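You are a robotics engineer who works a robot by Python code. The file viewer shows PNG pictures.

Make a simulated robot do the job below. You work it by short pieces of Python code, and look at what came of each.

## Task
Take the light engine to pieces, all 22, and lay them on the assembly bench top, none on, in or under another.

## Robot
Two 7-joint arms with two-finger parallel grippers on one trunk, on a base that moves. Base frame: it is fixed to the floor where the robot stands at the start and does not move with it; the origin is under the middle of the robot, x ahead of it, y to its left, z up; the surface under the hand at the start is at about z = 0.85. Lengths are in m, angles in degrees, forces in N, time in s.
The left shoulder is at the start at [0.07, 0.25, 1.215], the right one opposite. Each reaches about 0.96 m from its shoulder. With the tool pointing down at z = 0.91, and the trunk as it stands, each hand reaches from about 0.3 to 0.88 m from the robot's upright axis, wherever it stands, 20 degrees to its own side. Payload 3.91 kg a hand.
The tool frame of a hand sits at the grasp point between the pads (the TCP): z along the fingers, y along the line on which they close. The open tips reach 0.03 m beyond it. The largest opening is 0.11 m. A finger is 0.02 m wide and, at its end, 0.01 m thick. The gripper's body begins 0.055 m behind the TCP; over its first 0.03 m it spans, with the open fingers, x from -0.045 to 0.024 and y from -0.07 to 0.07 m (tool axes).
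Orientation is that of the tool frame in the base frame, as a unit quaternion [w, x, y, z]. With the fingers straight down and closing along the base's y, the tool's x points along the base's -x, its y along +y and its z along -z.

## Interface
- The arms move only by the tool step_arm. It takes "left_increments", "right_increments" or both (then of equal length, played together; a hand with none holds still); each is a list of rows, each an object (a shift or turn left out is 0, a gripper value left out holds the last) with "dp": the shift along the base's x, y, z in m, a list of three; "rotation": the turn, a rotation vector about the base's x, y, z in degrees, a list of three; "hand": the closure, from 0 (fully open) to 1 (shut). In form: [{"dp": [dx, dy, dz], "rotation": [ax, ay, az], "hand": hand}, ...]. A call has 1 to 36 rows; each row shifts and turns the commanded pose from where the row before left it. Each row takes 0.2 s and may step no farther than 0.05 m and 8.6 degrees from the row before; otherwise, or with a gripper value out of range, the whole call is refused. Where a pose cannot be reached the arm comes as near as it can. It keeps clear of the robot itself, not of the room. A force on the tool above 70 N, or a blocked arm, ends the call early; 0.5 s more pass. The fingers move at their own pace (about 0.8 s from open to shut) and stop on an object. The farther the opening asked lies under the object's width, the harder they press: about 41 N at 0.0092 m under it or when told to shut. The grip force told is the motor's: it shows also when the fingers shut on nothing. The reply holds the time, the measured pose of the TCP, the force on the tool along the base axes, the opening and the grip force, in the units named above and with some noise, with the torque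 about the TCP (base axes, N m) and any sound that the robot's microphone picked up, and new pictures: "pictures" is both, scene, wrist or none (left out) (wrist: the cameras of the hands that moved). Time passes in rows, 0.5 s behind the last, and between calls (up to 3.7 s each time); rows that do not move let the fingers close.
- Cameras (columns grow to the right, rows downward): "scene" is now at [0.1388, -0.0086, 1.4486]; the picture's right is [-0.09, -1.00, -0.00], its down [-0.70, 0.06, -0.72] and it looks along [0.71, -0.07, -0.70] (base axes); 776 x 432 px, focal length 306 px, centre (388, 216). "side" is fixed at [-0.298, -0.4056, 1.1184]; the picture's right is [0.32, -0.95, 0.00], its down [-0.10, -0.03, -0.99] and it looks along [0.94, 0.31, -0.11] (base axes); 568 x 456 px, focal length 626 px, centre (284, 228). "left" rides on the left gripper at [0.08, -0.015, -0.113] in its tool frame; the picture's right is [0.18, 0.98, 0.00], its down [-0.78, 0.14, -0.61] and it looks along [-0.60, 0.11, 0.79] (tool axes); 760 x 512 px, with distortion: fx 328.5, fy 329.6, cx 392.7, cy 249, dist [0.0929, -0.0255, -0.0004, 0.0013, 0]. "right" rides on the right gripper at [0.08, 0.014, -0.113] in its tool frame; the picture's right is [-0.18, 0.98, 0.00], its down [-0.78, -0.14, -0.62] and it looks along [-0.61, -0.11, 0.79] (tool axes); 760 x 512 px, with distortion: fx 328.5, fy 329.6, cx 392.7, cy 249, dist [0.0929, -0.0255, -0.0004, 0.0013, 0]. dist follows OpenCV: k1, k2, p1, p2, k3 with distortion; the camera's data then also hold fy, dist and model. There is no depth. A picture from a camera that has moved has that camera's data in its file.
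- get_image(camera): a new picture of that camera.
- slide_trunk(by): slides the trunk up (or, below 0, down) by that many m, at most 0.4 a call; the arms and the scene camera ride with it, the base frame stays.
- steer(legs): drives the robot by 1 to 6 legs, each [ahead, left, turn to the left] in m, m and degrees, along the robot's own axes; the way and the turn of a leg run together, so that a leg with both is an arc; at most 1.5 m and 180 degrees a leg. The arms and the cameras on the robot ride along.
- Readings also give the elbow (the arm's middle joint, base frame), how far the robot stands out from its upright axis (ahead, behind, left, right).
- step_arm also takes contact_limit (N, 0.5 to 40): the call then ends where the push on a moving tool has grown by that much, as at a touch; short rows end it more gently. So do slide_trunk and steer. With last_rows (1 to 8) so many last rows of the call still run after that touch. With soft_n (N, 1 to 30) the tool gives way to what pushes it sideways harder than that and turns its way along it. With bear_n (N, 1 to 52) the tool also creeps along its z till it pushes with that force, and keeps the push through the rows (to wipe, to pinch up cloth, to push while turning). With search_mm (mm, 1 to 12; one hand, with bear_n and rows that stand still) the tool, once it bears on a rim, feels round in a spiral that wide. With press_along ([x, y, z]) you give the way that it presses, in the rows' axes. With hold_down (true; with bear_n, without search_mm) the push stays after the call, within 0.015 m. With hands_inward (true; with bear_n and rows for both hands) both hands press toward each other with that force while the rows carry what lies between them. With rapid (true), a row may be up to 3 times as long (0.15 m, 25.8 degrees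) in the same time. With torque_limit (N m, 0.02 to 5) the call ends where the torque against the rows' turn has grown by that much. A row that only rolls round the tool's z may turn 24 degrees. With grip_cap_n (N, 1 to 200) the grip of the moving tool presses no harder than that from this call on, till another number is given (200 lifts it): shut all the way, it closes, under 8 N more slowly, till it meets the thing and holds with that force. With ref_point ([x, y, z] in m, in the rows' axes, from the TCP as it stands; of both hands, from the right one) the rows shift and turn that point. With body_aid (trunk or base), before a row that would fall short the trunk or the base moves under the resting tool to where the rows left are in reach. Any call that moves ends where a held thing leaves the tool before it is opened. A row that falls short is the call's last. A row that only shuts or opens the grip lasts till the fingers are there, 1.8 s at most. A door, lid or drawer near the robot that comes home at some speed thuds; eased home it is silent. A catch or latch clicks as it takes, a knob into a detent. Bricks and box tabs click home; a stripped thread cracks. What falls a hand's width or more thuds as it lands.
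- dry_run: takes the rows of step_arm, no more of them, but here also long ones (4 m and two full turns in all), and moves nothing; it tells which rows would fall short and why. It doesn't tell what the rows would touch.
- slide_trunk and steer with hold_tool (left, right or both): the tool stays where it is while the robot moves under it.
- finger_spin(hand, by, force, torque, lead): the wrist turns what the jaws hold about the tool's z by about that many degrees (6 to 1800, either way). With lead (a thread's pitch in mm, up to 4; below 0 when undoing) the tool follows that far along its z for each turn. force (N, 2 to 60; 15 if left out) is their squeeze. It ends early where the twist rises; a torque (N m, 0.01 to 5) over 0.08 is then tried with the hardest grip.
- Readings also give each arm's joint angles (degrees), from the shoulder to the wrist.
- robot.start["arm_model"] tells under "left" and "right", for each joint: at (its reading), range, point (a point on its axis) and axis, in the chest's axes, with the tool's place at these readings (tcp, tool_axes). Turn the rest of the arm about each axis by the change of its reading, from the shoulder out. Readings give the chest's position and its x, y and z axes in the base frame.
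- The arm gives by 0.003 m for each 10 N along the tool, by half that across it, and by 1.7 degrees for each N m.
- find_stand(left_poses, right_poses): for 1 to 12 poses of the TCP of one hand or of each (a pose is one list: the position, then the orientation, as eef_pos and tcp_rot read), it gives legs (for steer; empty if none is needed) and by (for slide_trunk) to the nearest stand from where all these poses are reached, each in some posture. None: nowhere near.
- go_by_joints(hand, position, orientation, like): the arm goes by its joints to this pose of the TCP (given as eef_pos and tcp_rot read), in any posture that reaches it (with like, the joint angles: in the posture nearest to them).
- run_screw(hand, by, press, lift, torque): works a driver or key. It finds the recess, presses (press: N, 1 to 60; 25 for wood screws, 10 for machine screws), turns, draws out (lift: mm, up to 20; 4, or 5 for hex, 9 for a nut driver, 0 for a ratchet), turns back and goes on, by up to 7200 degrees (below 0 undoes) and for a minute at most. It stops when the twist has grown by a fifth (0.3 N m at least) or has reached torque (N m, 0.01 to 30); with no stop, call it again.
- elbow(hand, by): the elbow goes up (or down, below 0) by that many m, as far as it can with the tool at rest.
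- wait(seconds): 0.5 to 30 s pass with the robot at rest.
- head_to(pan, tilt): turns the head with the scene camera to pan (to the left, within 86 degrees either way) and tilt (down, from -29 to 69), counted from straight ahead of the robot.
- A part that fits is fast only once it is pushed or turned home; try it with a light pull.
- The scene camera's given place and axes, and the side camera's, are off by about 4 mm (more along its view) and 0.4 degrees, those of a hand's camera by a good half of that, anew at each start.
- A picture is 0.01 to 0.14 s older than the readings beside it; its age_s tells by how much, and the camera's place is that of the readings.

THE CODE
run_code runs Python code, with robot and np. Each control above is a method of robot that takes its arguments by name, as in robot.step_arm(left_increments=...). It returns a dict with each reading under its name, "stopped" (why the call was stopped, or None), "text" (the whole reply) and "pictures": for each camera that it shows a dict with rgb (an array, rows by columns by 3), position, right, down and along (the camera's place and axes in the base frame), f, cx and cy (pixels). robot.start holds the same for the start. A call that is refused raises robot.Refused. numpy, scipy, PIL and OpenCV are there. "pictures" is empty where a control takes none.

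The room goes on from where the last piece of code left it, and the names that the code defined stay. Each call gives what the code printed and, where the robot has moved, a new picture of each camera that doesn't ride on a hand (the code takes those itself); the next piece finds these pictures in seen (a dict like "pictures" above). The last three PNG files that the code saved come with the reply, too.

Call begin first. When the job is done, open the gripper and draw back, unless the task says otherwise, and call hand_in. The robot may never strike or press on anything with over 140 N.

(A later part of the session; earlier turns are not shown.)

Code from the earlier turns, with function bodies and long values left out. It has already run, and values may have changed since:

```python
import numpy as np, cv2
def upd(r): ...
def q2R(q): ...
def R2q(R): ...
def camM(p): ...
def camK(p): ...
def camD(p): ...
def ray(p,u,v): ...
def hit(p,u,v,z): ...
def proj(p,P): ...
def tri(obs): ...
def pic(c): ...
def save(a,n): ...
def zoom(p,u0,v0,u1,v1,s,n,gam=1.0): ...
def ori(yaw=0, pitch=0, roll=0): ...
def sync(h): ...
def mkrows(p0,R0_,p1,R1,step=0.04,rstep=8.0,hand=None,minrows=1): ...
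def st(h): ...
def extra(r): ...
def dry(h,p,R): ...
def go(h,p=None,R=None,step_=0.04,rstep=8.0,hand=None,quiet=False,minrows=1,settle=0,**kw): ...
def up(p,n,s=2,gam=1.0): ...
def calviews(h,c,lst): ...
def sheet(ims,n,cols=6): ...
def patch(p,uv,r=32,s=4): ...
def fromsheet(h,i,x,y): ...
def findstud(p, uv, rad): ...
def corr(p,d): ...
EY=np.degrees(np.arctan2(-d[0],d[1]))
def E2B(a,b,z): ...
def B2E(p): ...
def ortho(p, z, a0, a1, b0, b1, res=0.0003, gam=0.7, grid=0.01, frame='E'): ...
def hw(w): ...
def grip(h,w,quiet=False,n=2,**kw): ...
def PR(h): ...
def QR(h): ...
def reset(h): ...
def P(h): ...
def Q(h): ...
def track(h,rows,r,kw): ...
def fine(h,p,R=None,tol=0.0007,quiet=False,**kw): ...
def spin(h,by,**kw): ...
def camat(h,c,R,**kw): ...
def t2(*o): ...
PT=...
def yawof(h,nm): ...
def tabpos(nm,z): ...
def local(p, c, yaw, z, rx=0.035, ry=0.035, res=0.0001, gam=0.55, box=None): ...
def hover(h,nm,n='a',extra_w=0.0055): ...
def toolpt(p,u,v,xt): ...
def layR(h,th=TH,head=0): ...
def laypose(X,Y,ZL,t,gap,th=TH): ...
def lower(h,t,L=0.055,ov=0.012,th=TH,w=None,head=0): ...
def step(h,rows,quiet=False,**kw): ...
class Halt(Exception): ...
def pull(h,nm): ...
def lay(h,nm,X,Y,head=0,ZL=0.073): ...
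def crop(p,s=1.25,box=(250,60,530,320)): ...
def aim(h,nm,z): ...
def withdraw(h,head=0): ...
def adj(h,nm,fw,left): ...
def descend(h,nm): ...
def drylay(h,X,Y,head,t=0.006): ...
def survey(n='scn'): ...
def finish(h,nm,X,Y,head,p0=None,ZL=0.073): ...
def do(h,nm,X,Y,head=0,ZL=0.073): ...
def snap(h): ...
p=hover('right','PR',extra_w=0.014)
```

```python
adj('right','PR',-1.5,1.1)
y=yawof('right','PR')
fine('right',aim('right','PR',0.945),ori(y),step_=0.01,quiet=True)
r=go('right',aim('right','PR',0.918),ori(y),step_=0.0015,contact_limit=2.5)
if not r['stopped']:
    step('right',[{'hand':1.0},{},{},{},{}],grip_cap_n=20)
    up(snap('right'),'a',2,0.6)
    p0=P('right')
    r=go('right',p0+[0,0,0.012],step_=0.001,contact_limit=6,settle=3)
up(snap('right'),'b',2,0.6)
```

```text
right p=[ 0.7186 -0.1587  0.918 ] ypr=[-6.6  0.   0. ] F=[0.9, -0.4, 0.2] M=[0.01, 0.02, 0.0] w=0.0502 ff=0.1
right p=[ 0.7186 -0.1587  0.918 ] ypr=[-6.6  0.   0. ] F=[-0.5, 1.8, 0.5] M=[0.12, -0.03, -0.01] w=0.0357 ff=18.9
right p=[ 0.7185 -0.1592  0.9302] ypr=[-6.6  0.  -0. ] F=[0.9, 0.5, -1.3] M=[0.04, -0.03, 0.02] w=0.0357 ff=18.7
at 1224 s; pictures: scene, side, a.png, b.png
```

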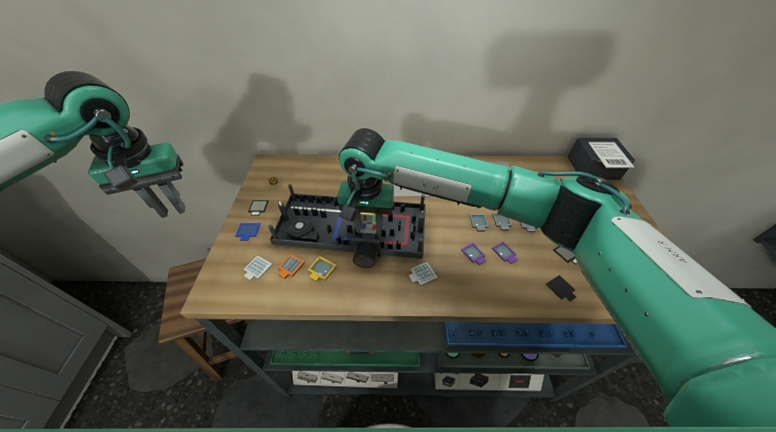

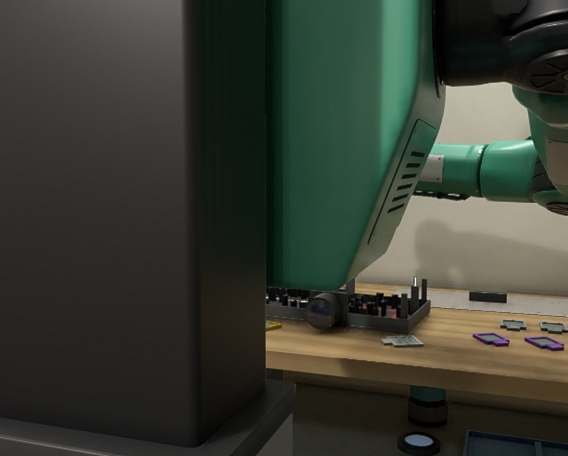

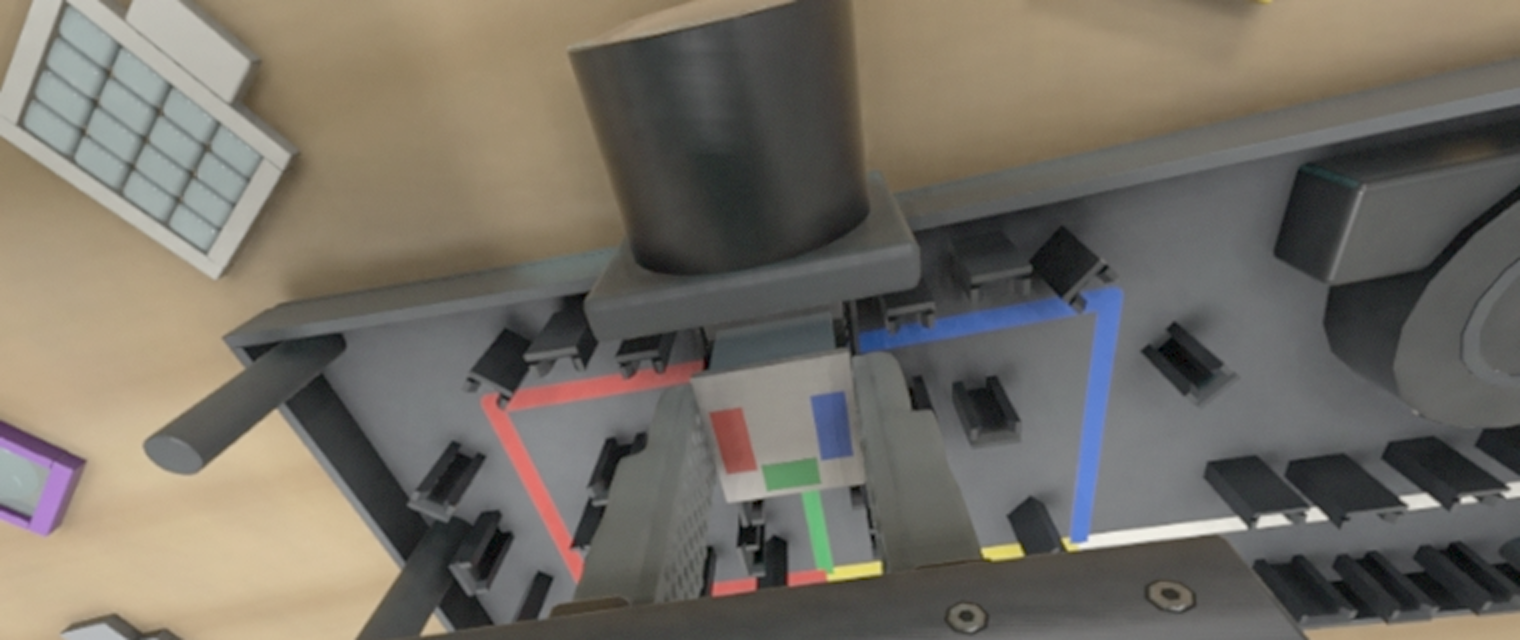

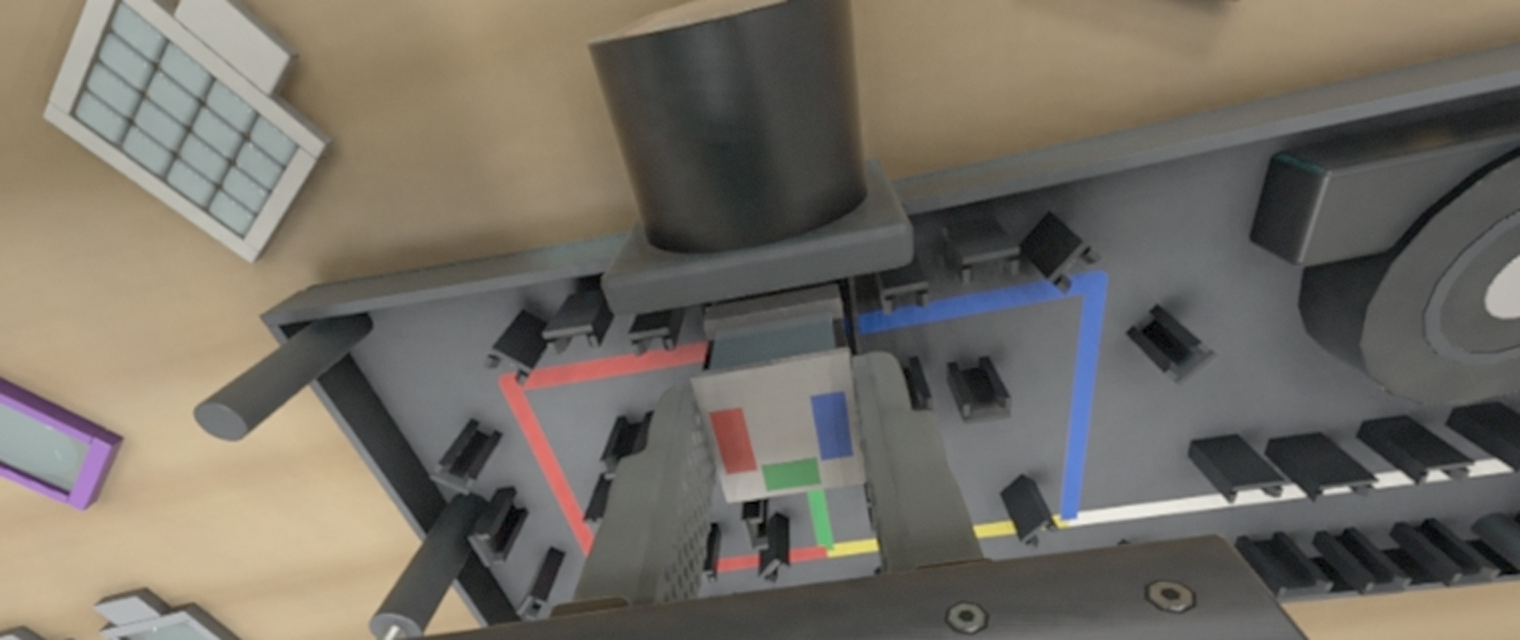

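```python
r=go('right',p0+[0,0,0.04],step_=0.002,contact_limit=6)
assert not r['stopped']
go('right',p0+[0,0,0.11],step_=0.012)
go('right',[0.785,-0.365,1.02],ori(-90),step_=0.025,rstep=6)
fine('right',[0.785,-0.365,0.925],ori(-90),step_=0.015)
for k in range(3):
    r=go('right',[0.785,-0.365,0.900],ori(-90),step_=0.0009,contact_limit=2.5)
    if P('right')[2]<0.914: break
up(snap('right'),'a',2,0.6)
```

```text
right p=[ 0.7186 -0.1589  0.9578] ypr=[-6.6  0.  -0. ] F=[1.0, 0.8, -0.4] M=[0.02, 0.03, 0.0] w=0.0357 ff=19.2
right p=[ 0.7186 -0.1589  1.0281] ypr=[-6.6  0.1 -0.1] F=[0.2, 0.1, -1.0] M=[0.0, 0.0, 0.01] w=0.0357 ff=18.8
right p=[ 0.7854 -0.3657  1.0198] ypr=[-90.1  -0.2  -0.1] F=[0.7, -0.4, -1.9] M=[-0.01, 0.04, 0.01] w=0.0357 ff=19.2
right p=[ 0.7841 -0.3654  0.9251] ypr=[-90.   -0.    0.1] F=[-0.6, 0.8, -1.0] M=[0.0, 0.0, 0.0] w=0.0357 ff=19.2 err mm [-0.9 -0.4  0.1]
  >> stopped in row 19 (right hand): the force on the tool changed by as much as was asked; the commanded pose now  []
right p=[ 0.7838 -0.364   0.9094] ypr=[-90.    0.    0.2] F=[-0.3, 1.2, -0.3] M=[0.01, 0.02, 0.02] w=0.0357 ff=19.5
at 1239 s; pictures: scene, side, a.png
```

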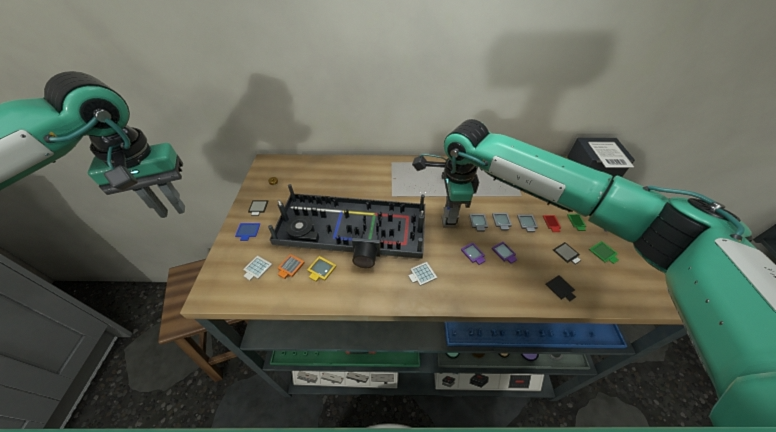

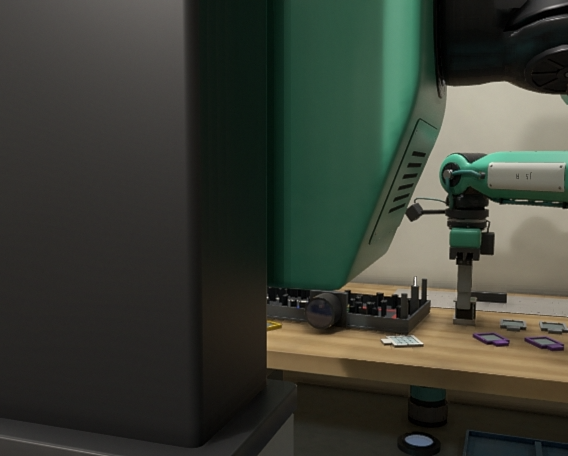

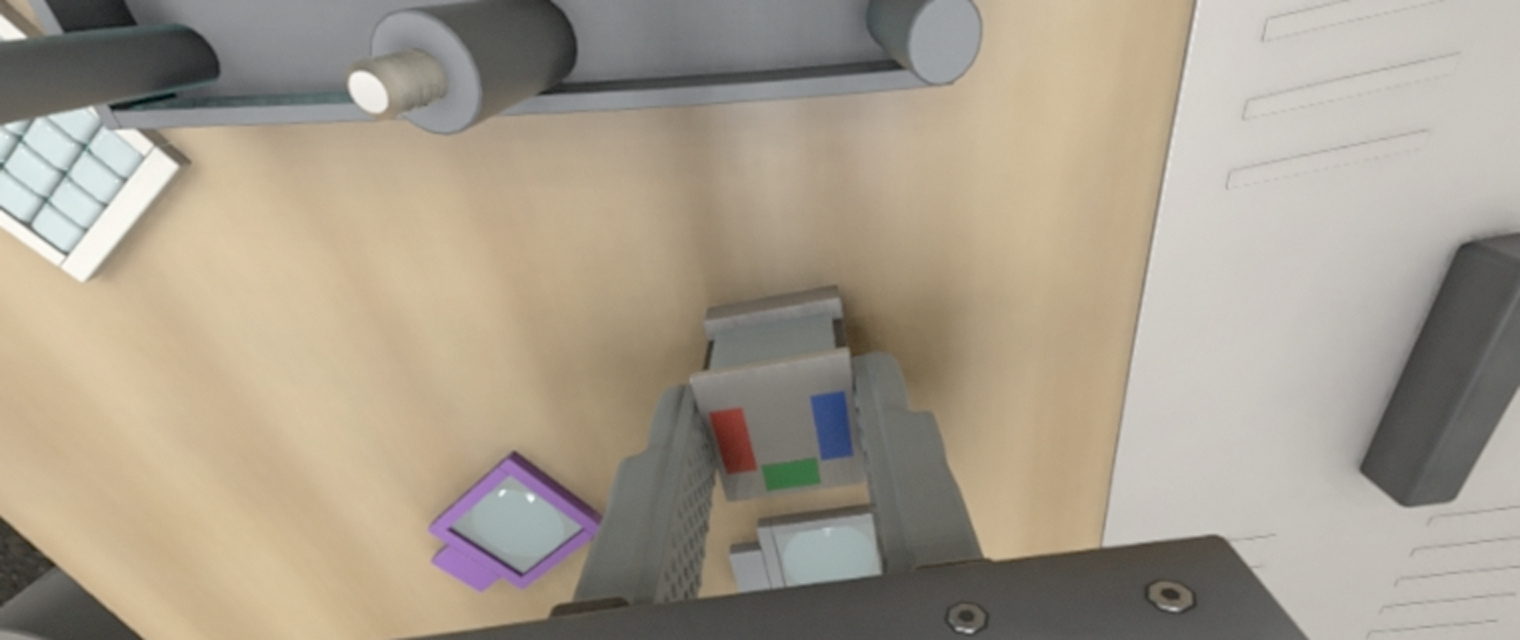

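```python
grip('right',0.065,n=3)
go('right',P('right')+[0,0,0.07],step_=0.012)
go('right',[0.74,-0.36,1.08],ori(-30),hand=0.0,quiet=True)
FV=[]
camat('right',[0.72,-0.24,1.19],ori(0,-12)); FV.append(snap('right'))
camat('right',[0.68,-0.60,1.22],ori(5,-12)); FV.append(snap('right'))
go('right',[0.62,-0.62,1.12],ori(0),quiet=True)
reset('left')
go('left',[0.70,0.10,1.08],ori(0),hand=0.0,quiet=True)
camat('left',[0.73,0.04,1.22],ori(-8,-12)); FV.append(snap('left'))
go('left',[0.60,0.24,1.12],ori(0),quiet=True)
for p,n_ in zip(FV,'abc'): up(p,n_,2,0.7)
```

```text
right p=[ 0.7838 -0.364   0.9094] ypr=[-90.    0.    0.2] F=[-1.1, 0.3, -0.3] M=[0.02, 0.01, 0.0] w=0.0654 ff=0.0
right p=[ 0.7845 -0.364   0.979 ] ypr=[-90.    0.    0.2] F=[-0.2, 0.1, 0.3] M=[0.02, 0.01, 0.0] w=0.0654 ff=0.1
right p=[ 0.7745 -0.2547  1.0638] ypr=[ 0.  12.1  0. ] F=[-0.7, -0.9, 0.4] M=[-0.03, 0.01, 0.04] w=0.11 ff=0.1
right p=[ 0.7374 -0.6079  1.0933] ypr=[ 5.  12.   0.1] F=[0.1, 0.3, 0.3] M=[-0.01, 0.0, 0.01] w=0.11 ff=0.0
left p=[0.7856 0.0466 1.0932] ypr=[-8.  12.  -0.1] F=[0.1, 0.4, 0.0] M=[0.01, 0.02, 0.01] w=0.1096 ff=0.1
at 1255 s; pictures: scene, side, a.png, b.png, c.png
```

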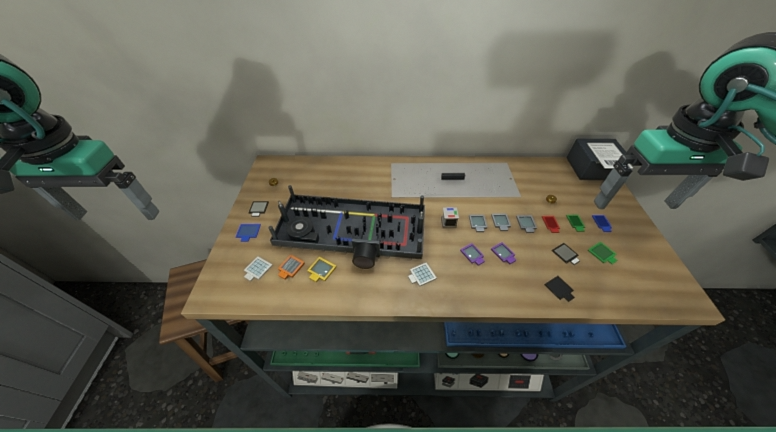

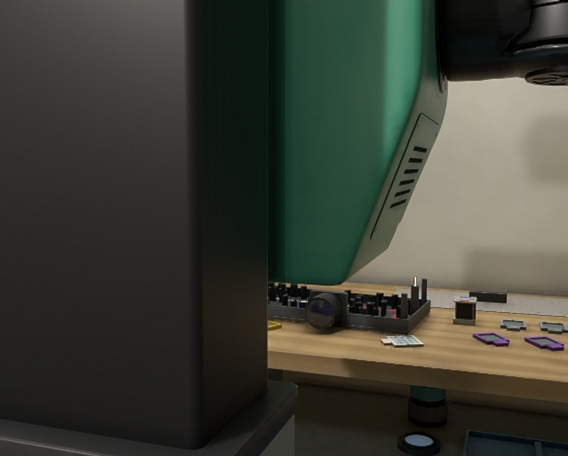

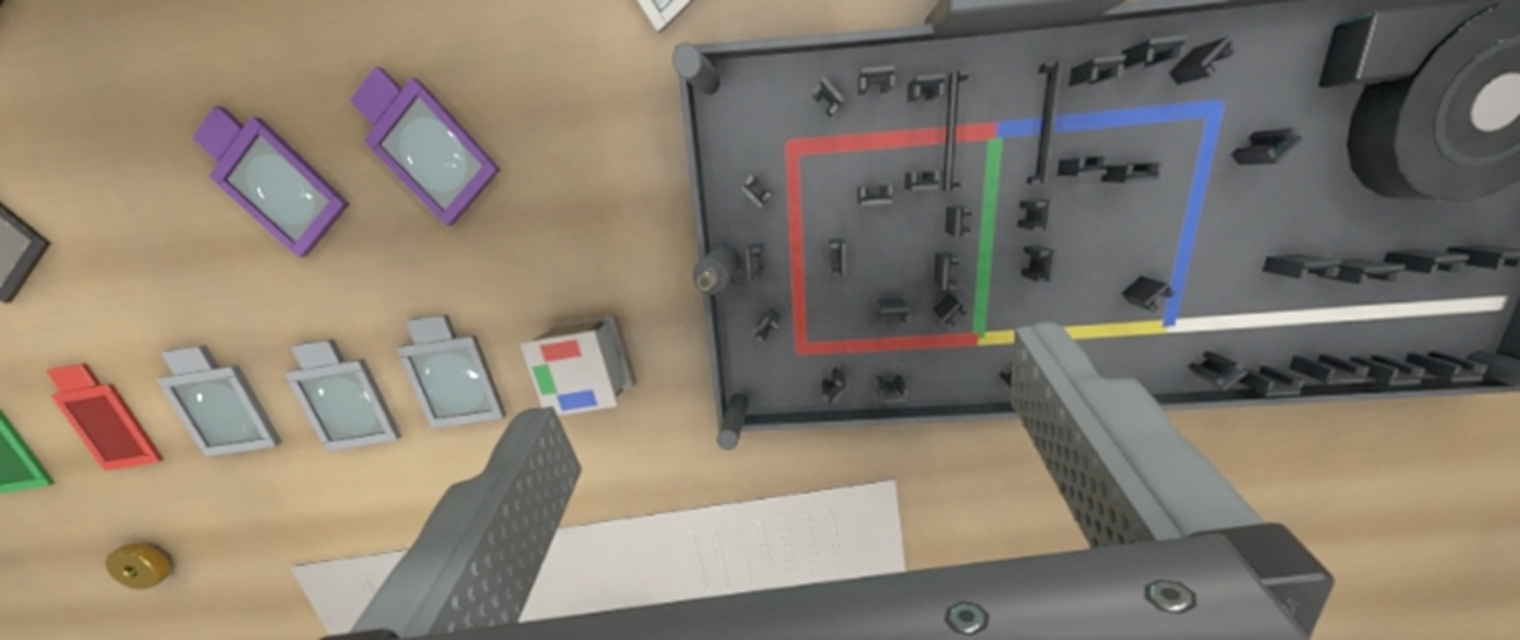

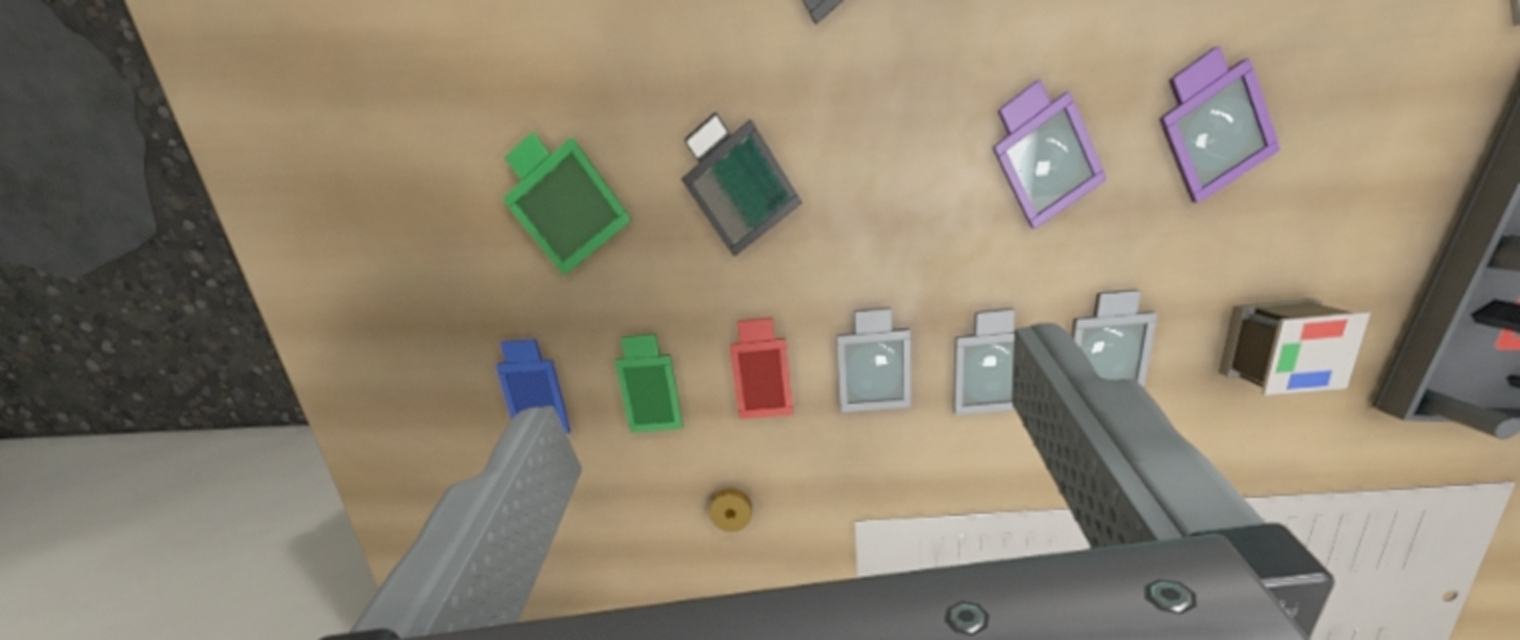

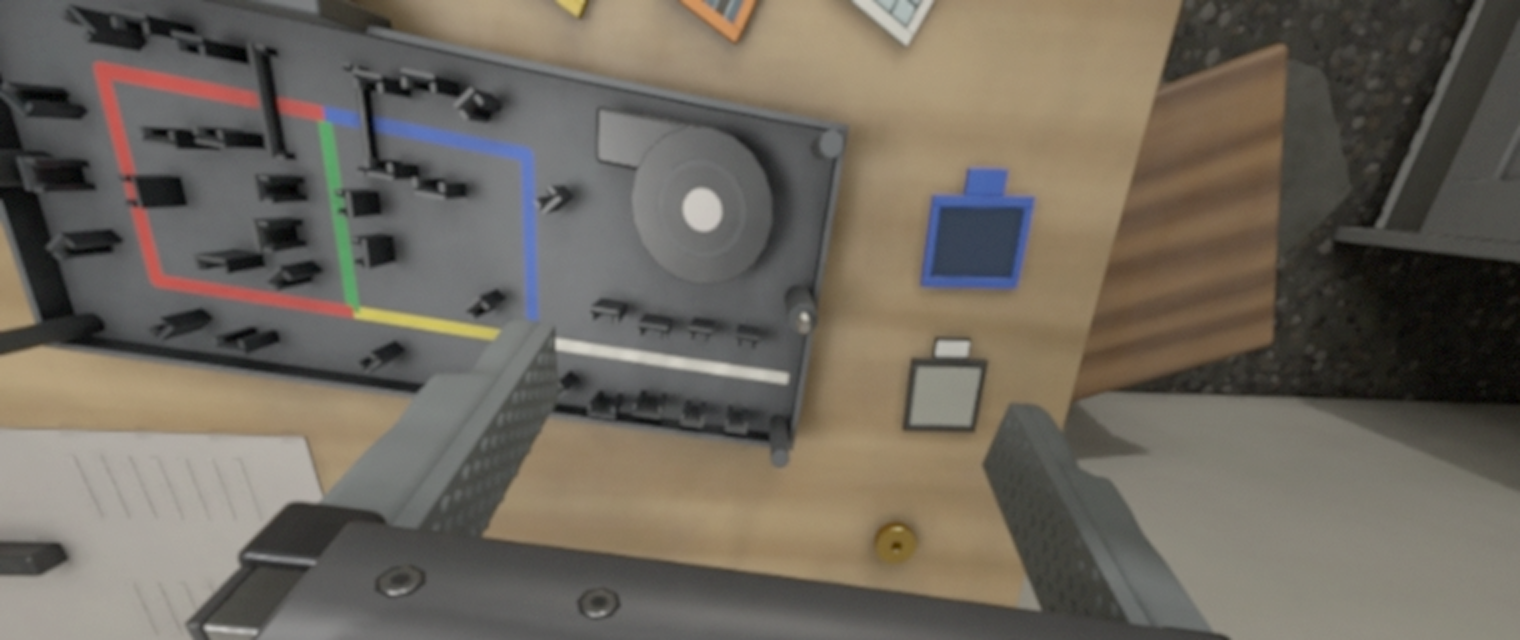

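```python
s1=pic('scene'); r=upd(robot.wait(seconds=20)); print(extra(r)); s2=survey('scn')
d=cv2.GaussianBlur(np.abs(s1['rgb'].astype(np.float32)-s2['rgb']).mean(2),(5,5),0)[150:325,180:730]
print(d.mean(),d.max()); print(st('left')); print(st('right'))
```

```text
[]
1.101431 39.70703
left p=[0.6007 0.2388 1.1195] ypr=[-0.1 -0.   0. ] F=[-0.7, -0.2, -0.5] M=[-0.03, -0.01, 0.01] w=0.1096 ff=0.1
right p=[ 0.6197 -0.6207  1.1202] ypr=[ 0.  -0.   0.1] F=[-0.5, -0.1, 0.4] M=[0.0, 0.0, 0.01] w=0.11 ff=0.1
at 1275 s; pictures: scene, side, scn.png
```

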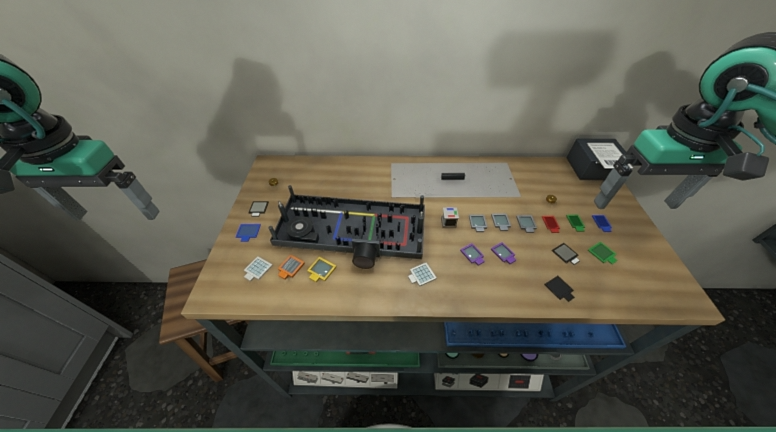

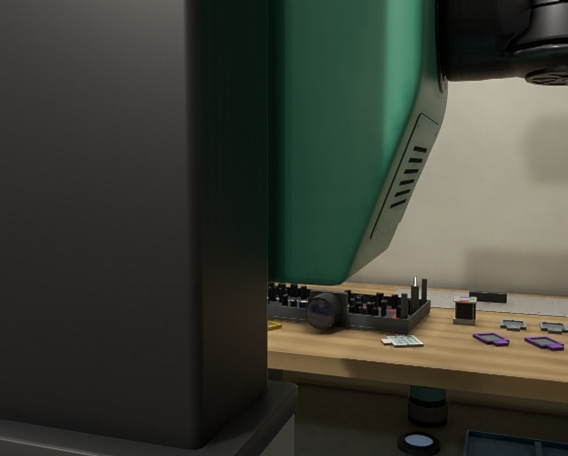

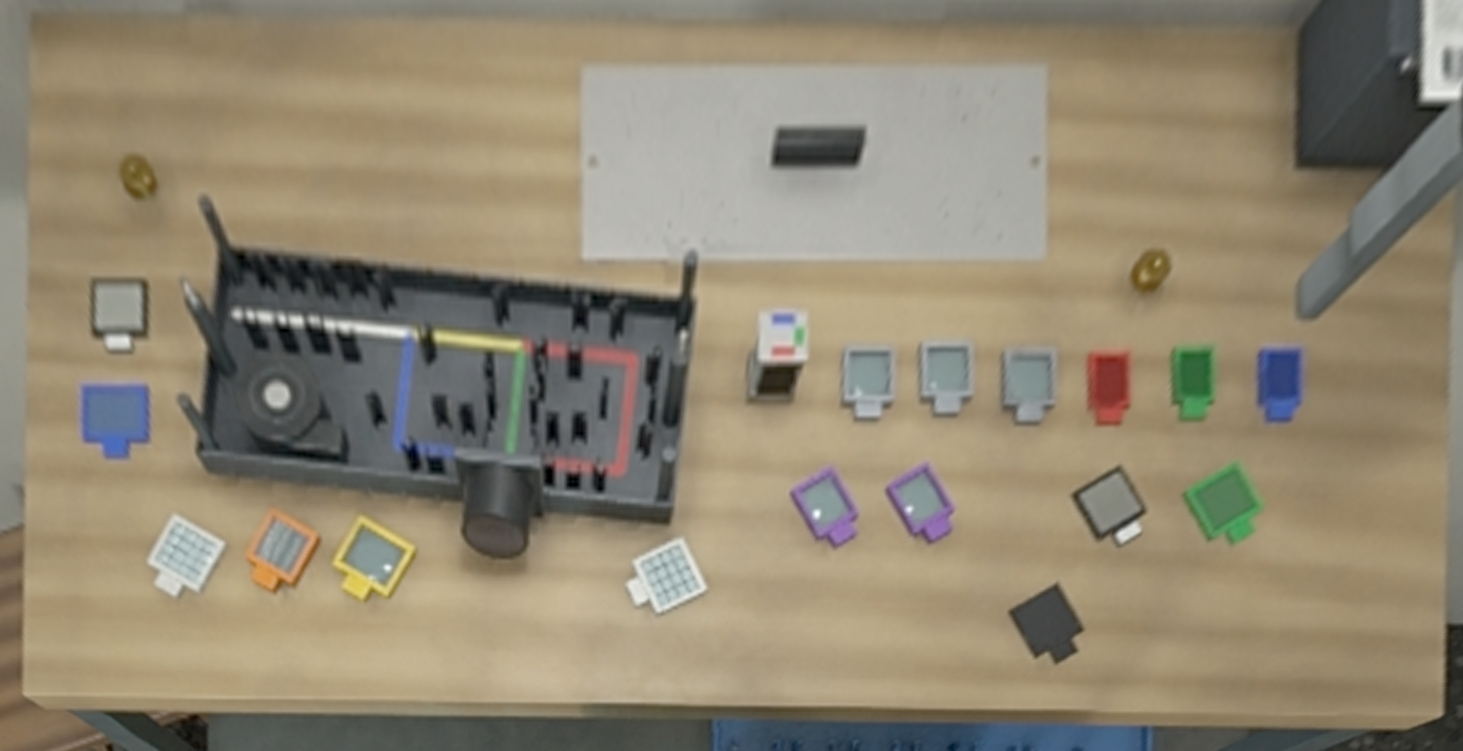

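```python
ys,xs=np.where(d>10); print(len(ys),sorted(set(zip(((xs+180)//4*4).tolist(),((ys+150)//4*4).tolist()))))
save(np.vstack([cv2.resize(s['rgb'][150:310,220:640],None,fx=3,fy=3,interpolation=cv2.INTER_CUBIC) for s in (s1,s2)]),'a')
```

```text
101 [(416, 192), (416, 196), (416, 200), (448, 216), (452, 216), (592, 160), (596, 160), (620, 164), (624, 164), (624, 168), (628, 164), (628, 168), (688, 152), (688, 156), (692, 152), (692, 156), (696, 152), (696, 156), (700, 152), (700, 156)]
at 1275 s; pictures: a.png
```

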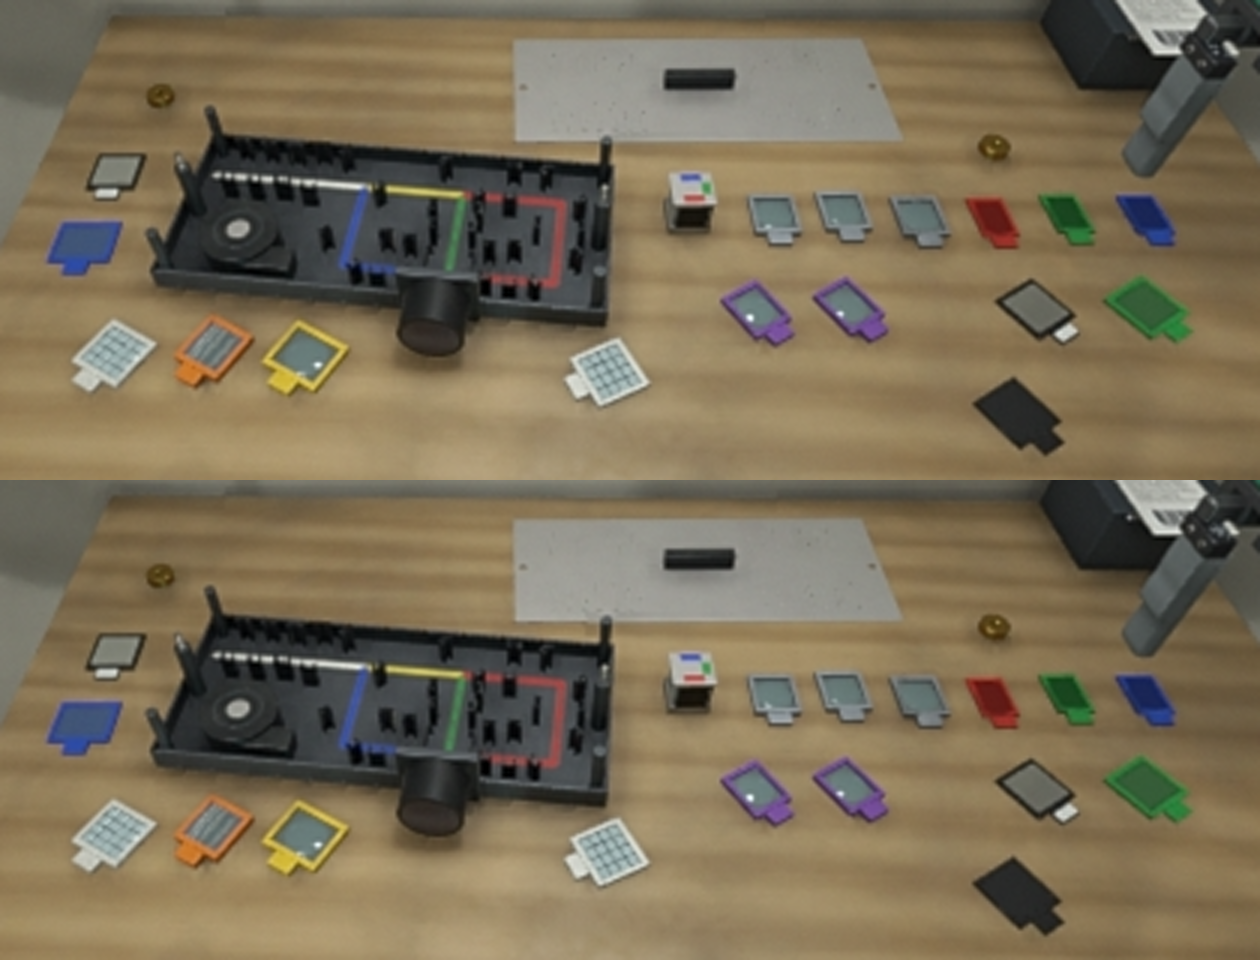

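Request:
hand_in()

```text
Handed in.
```

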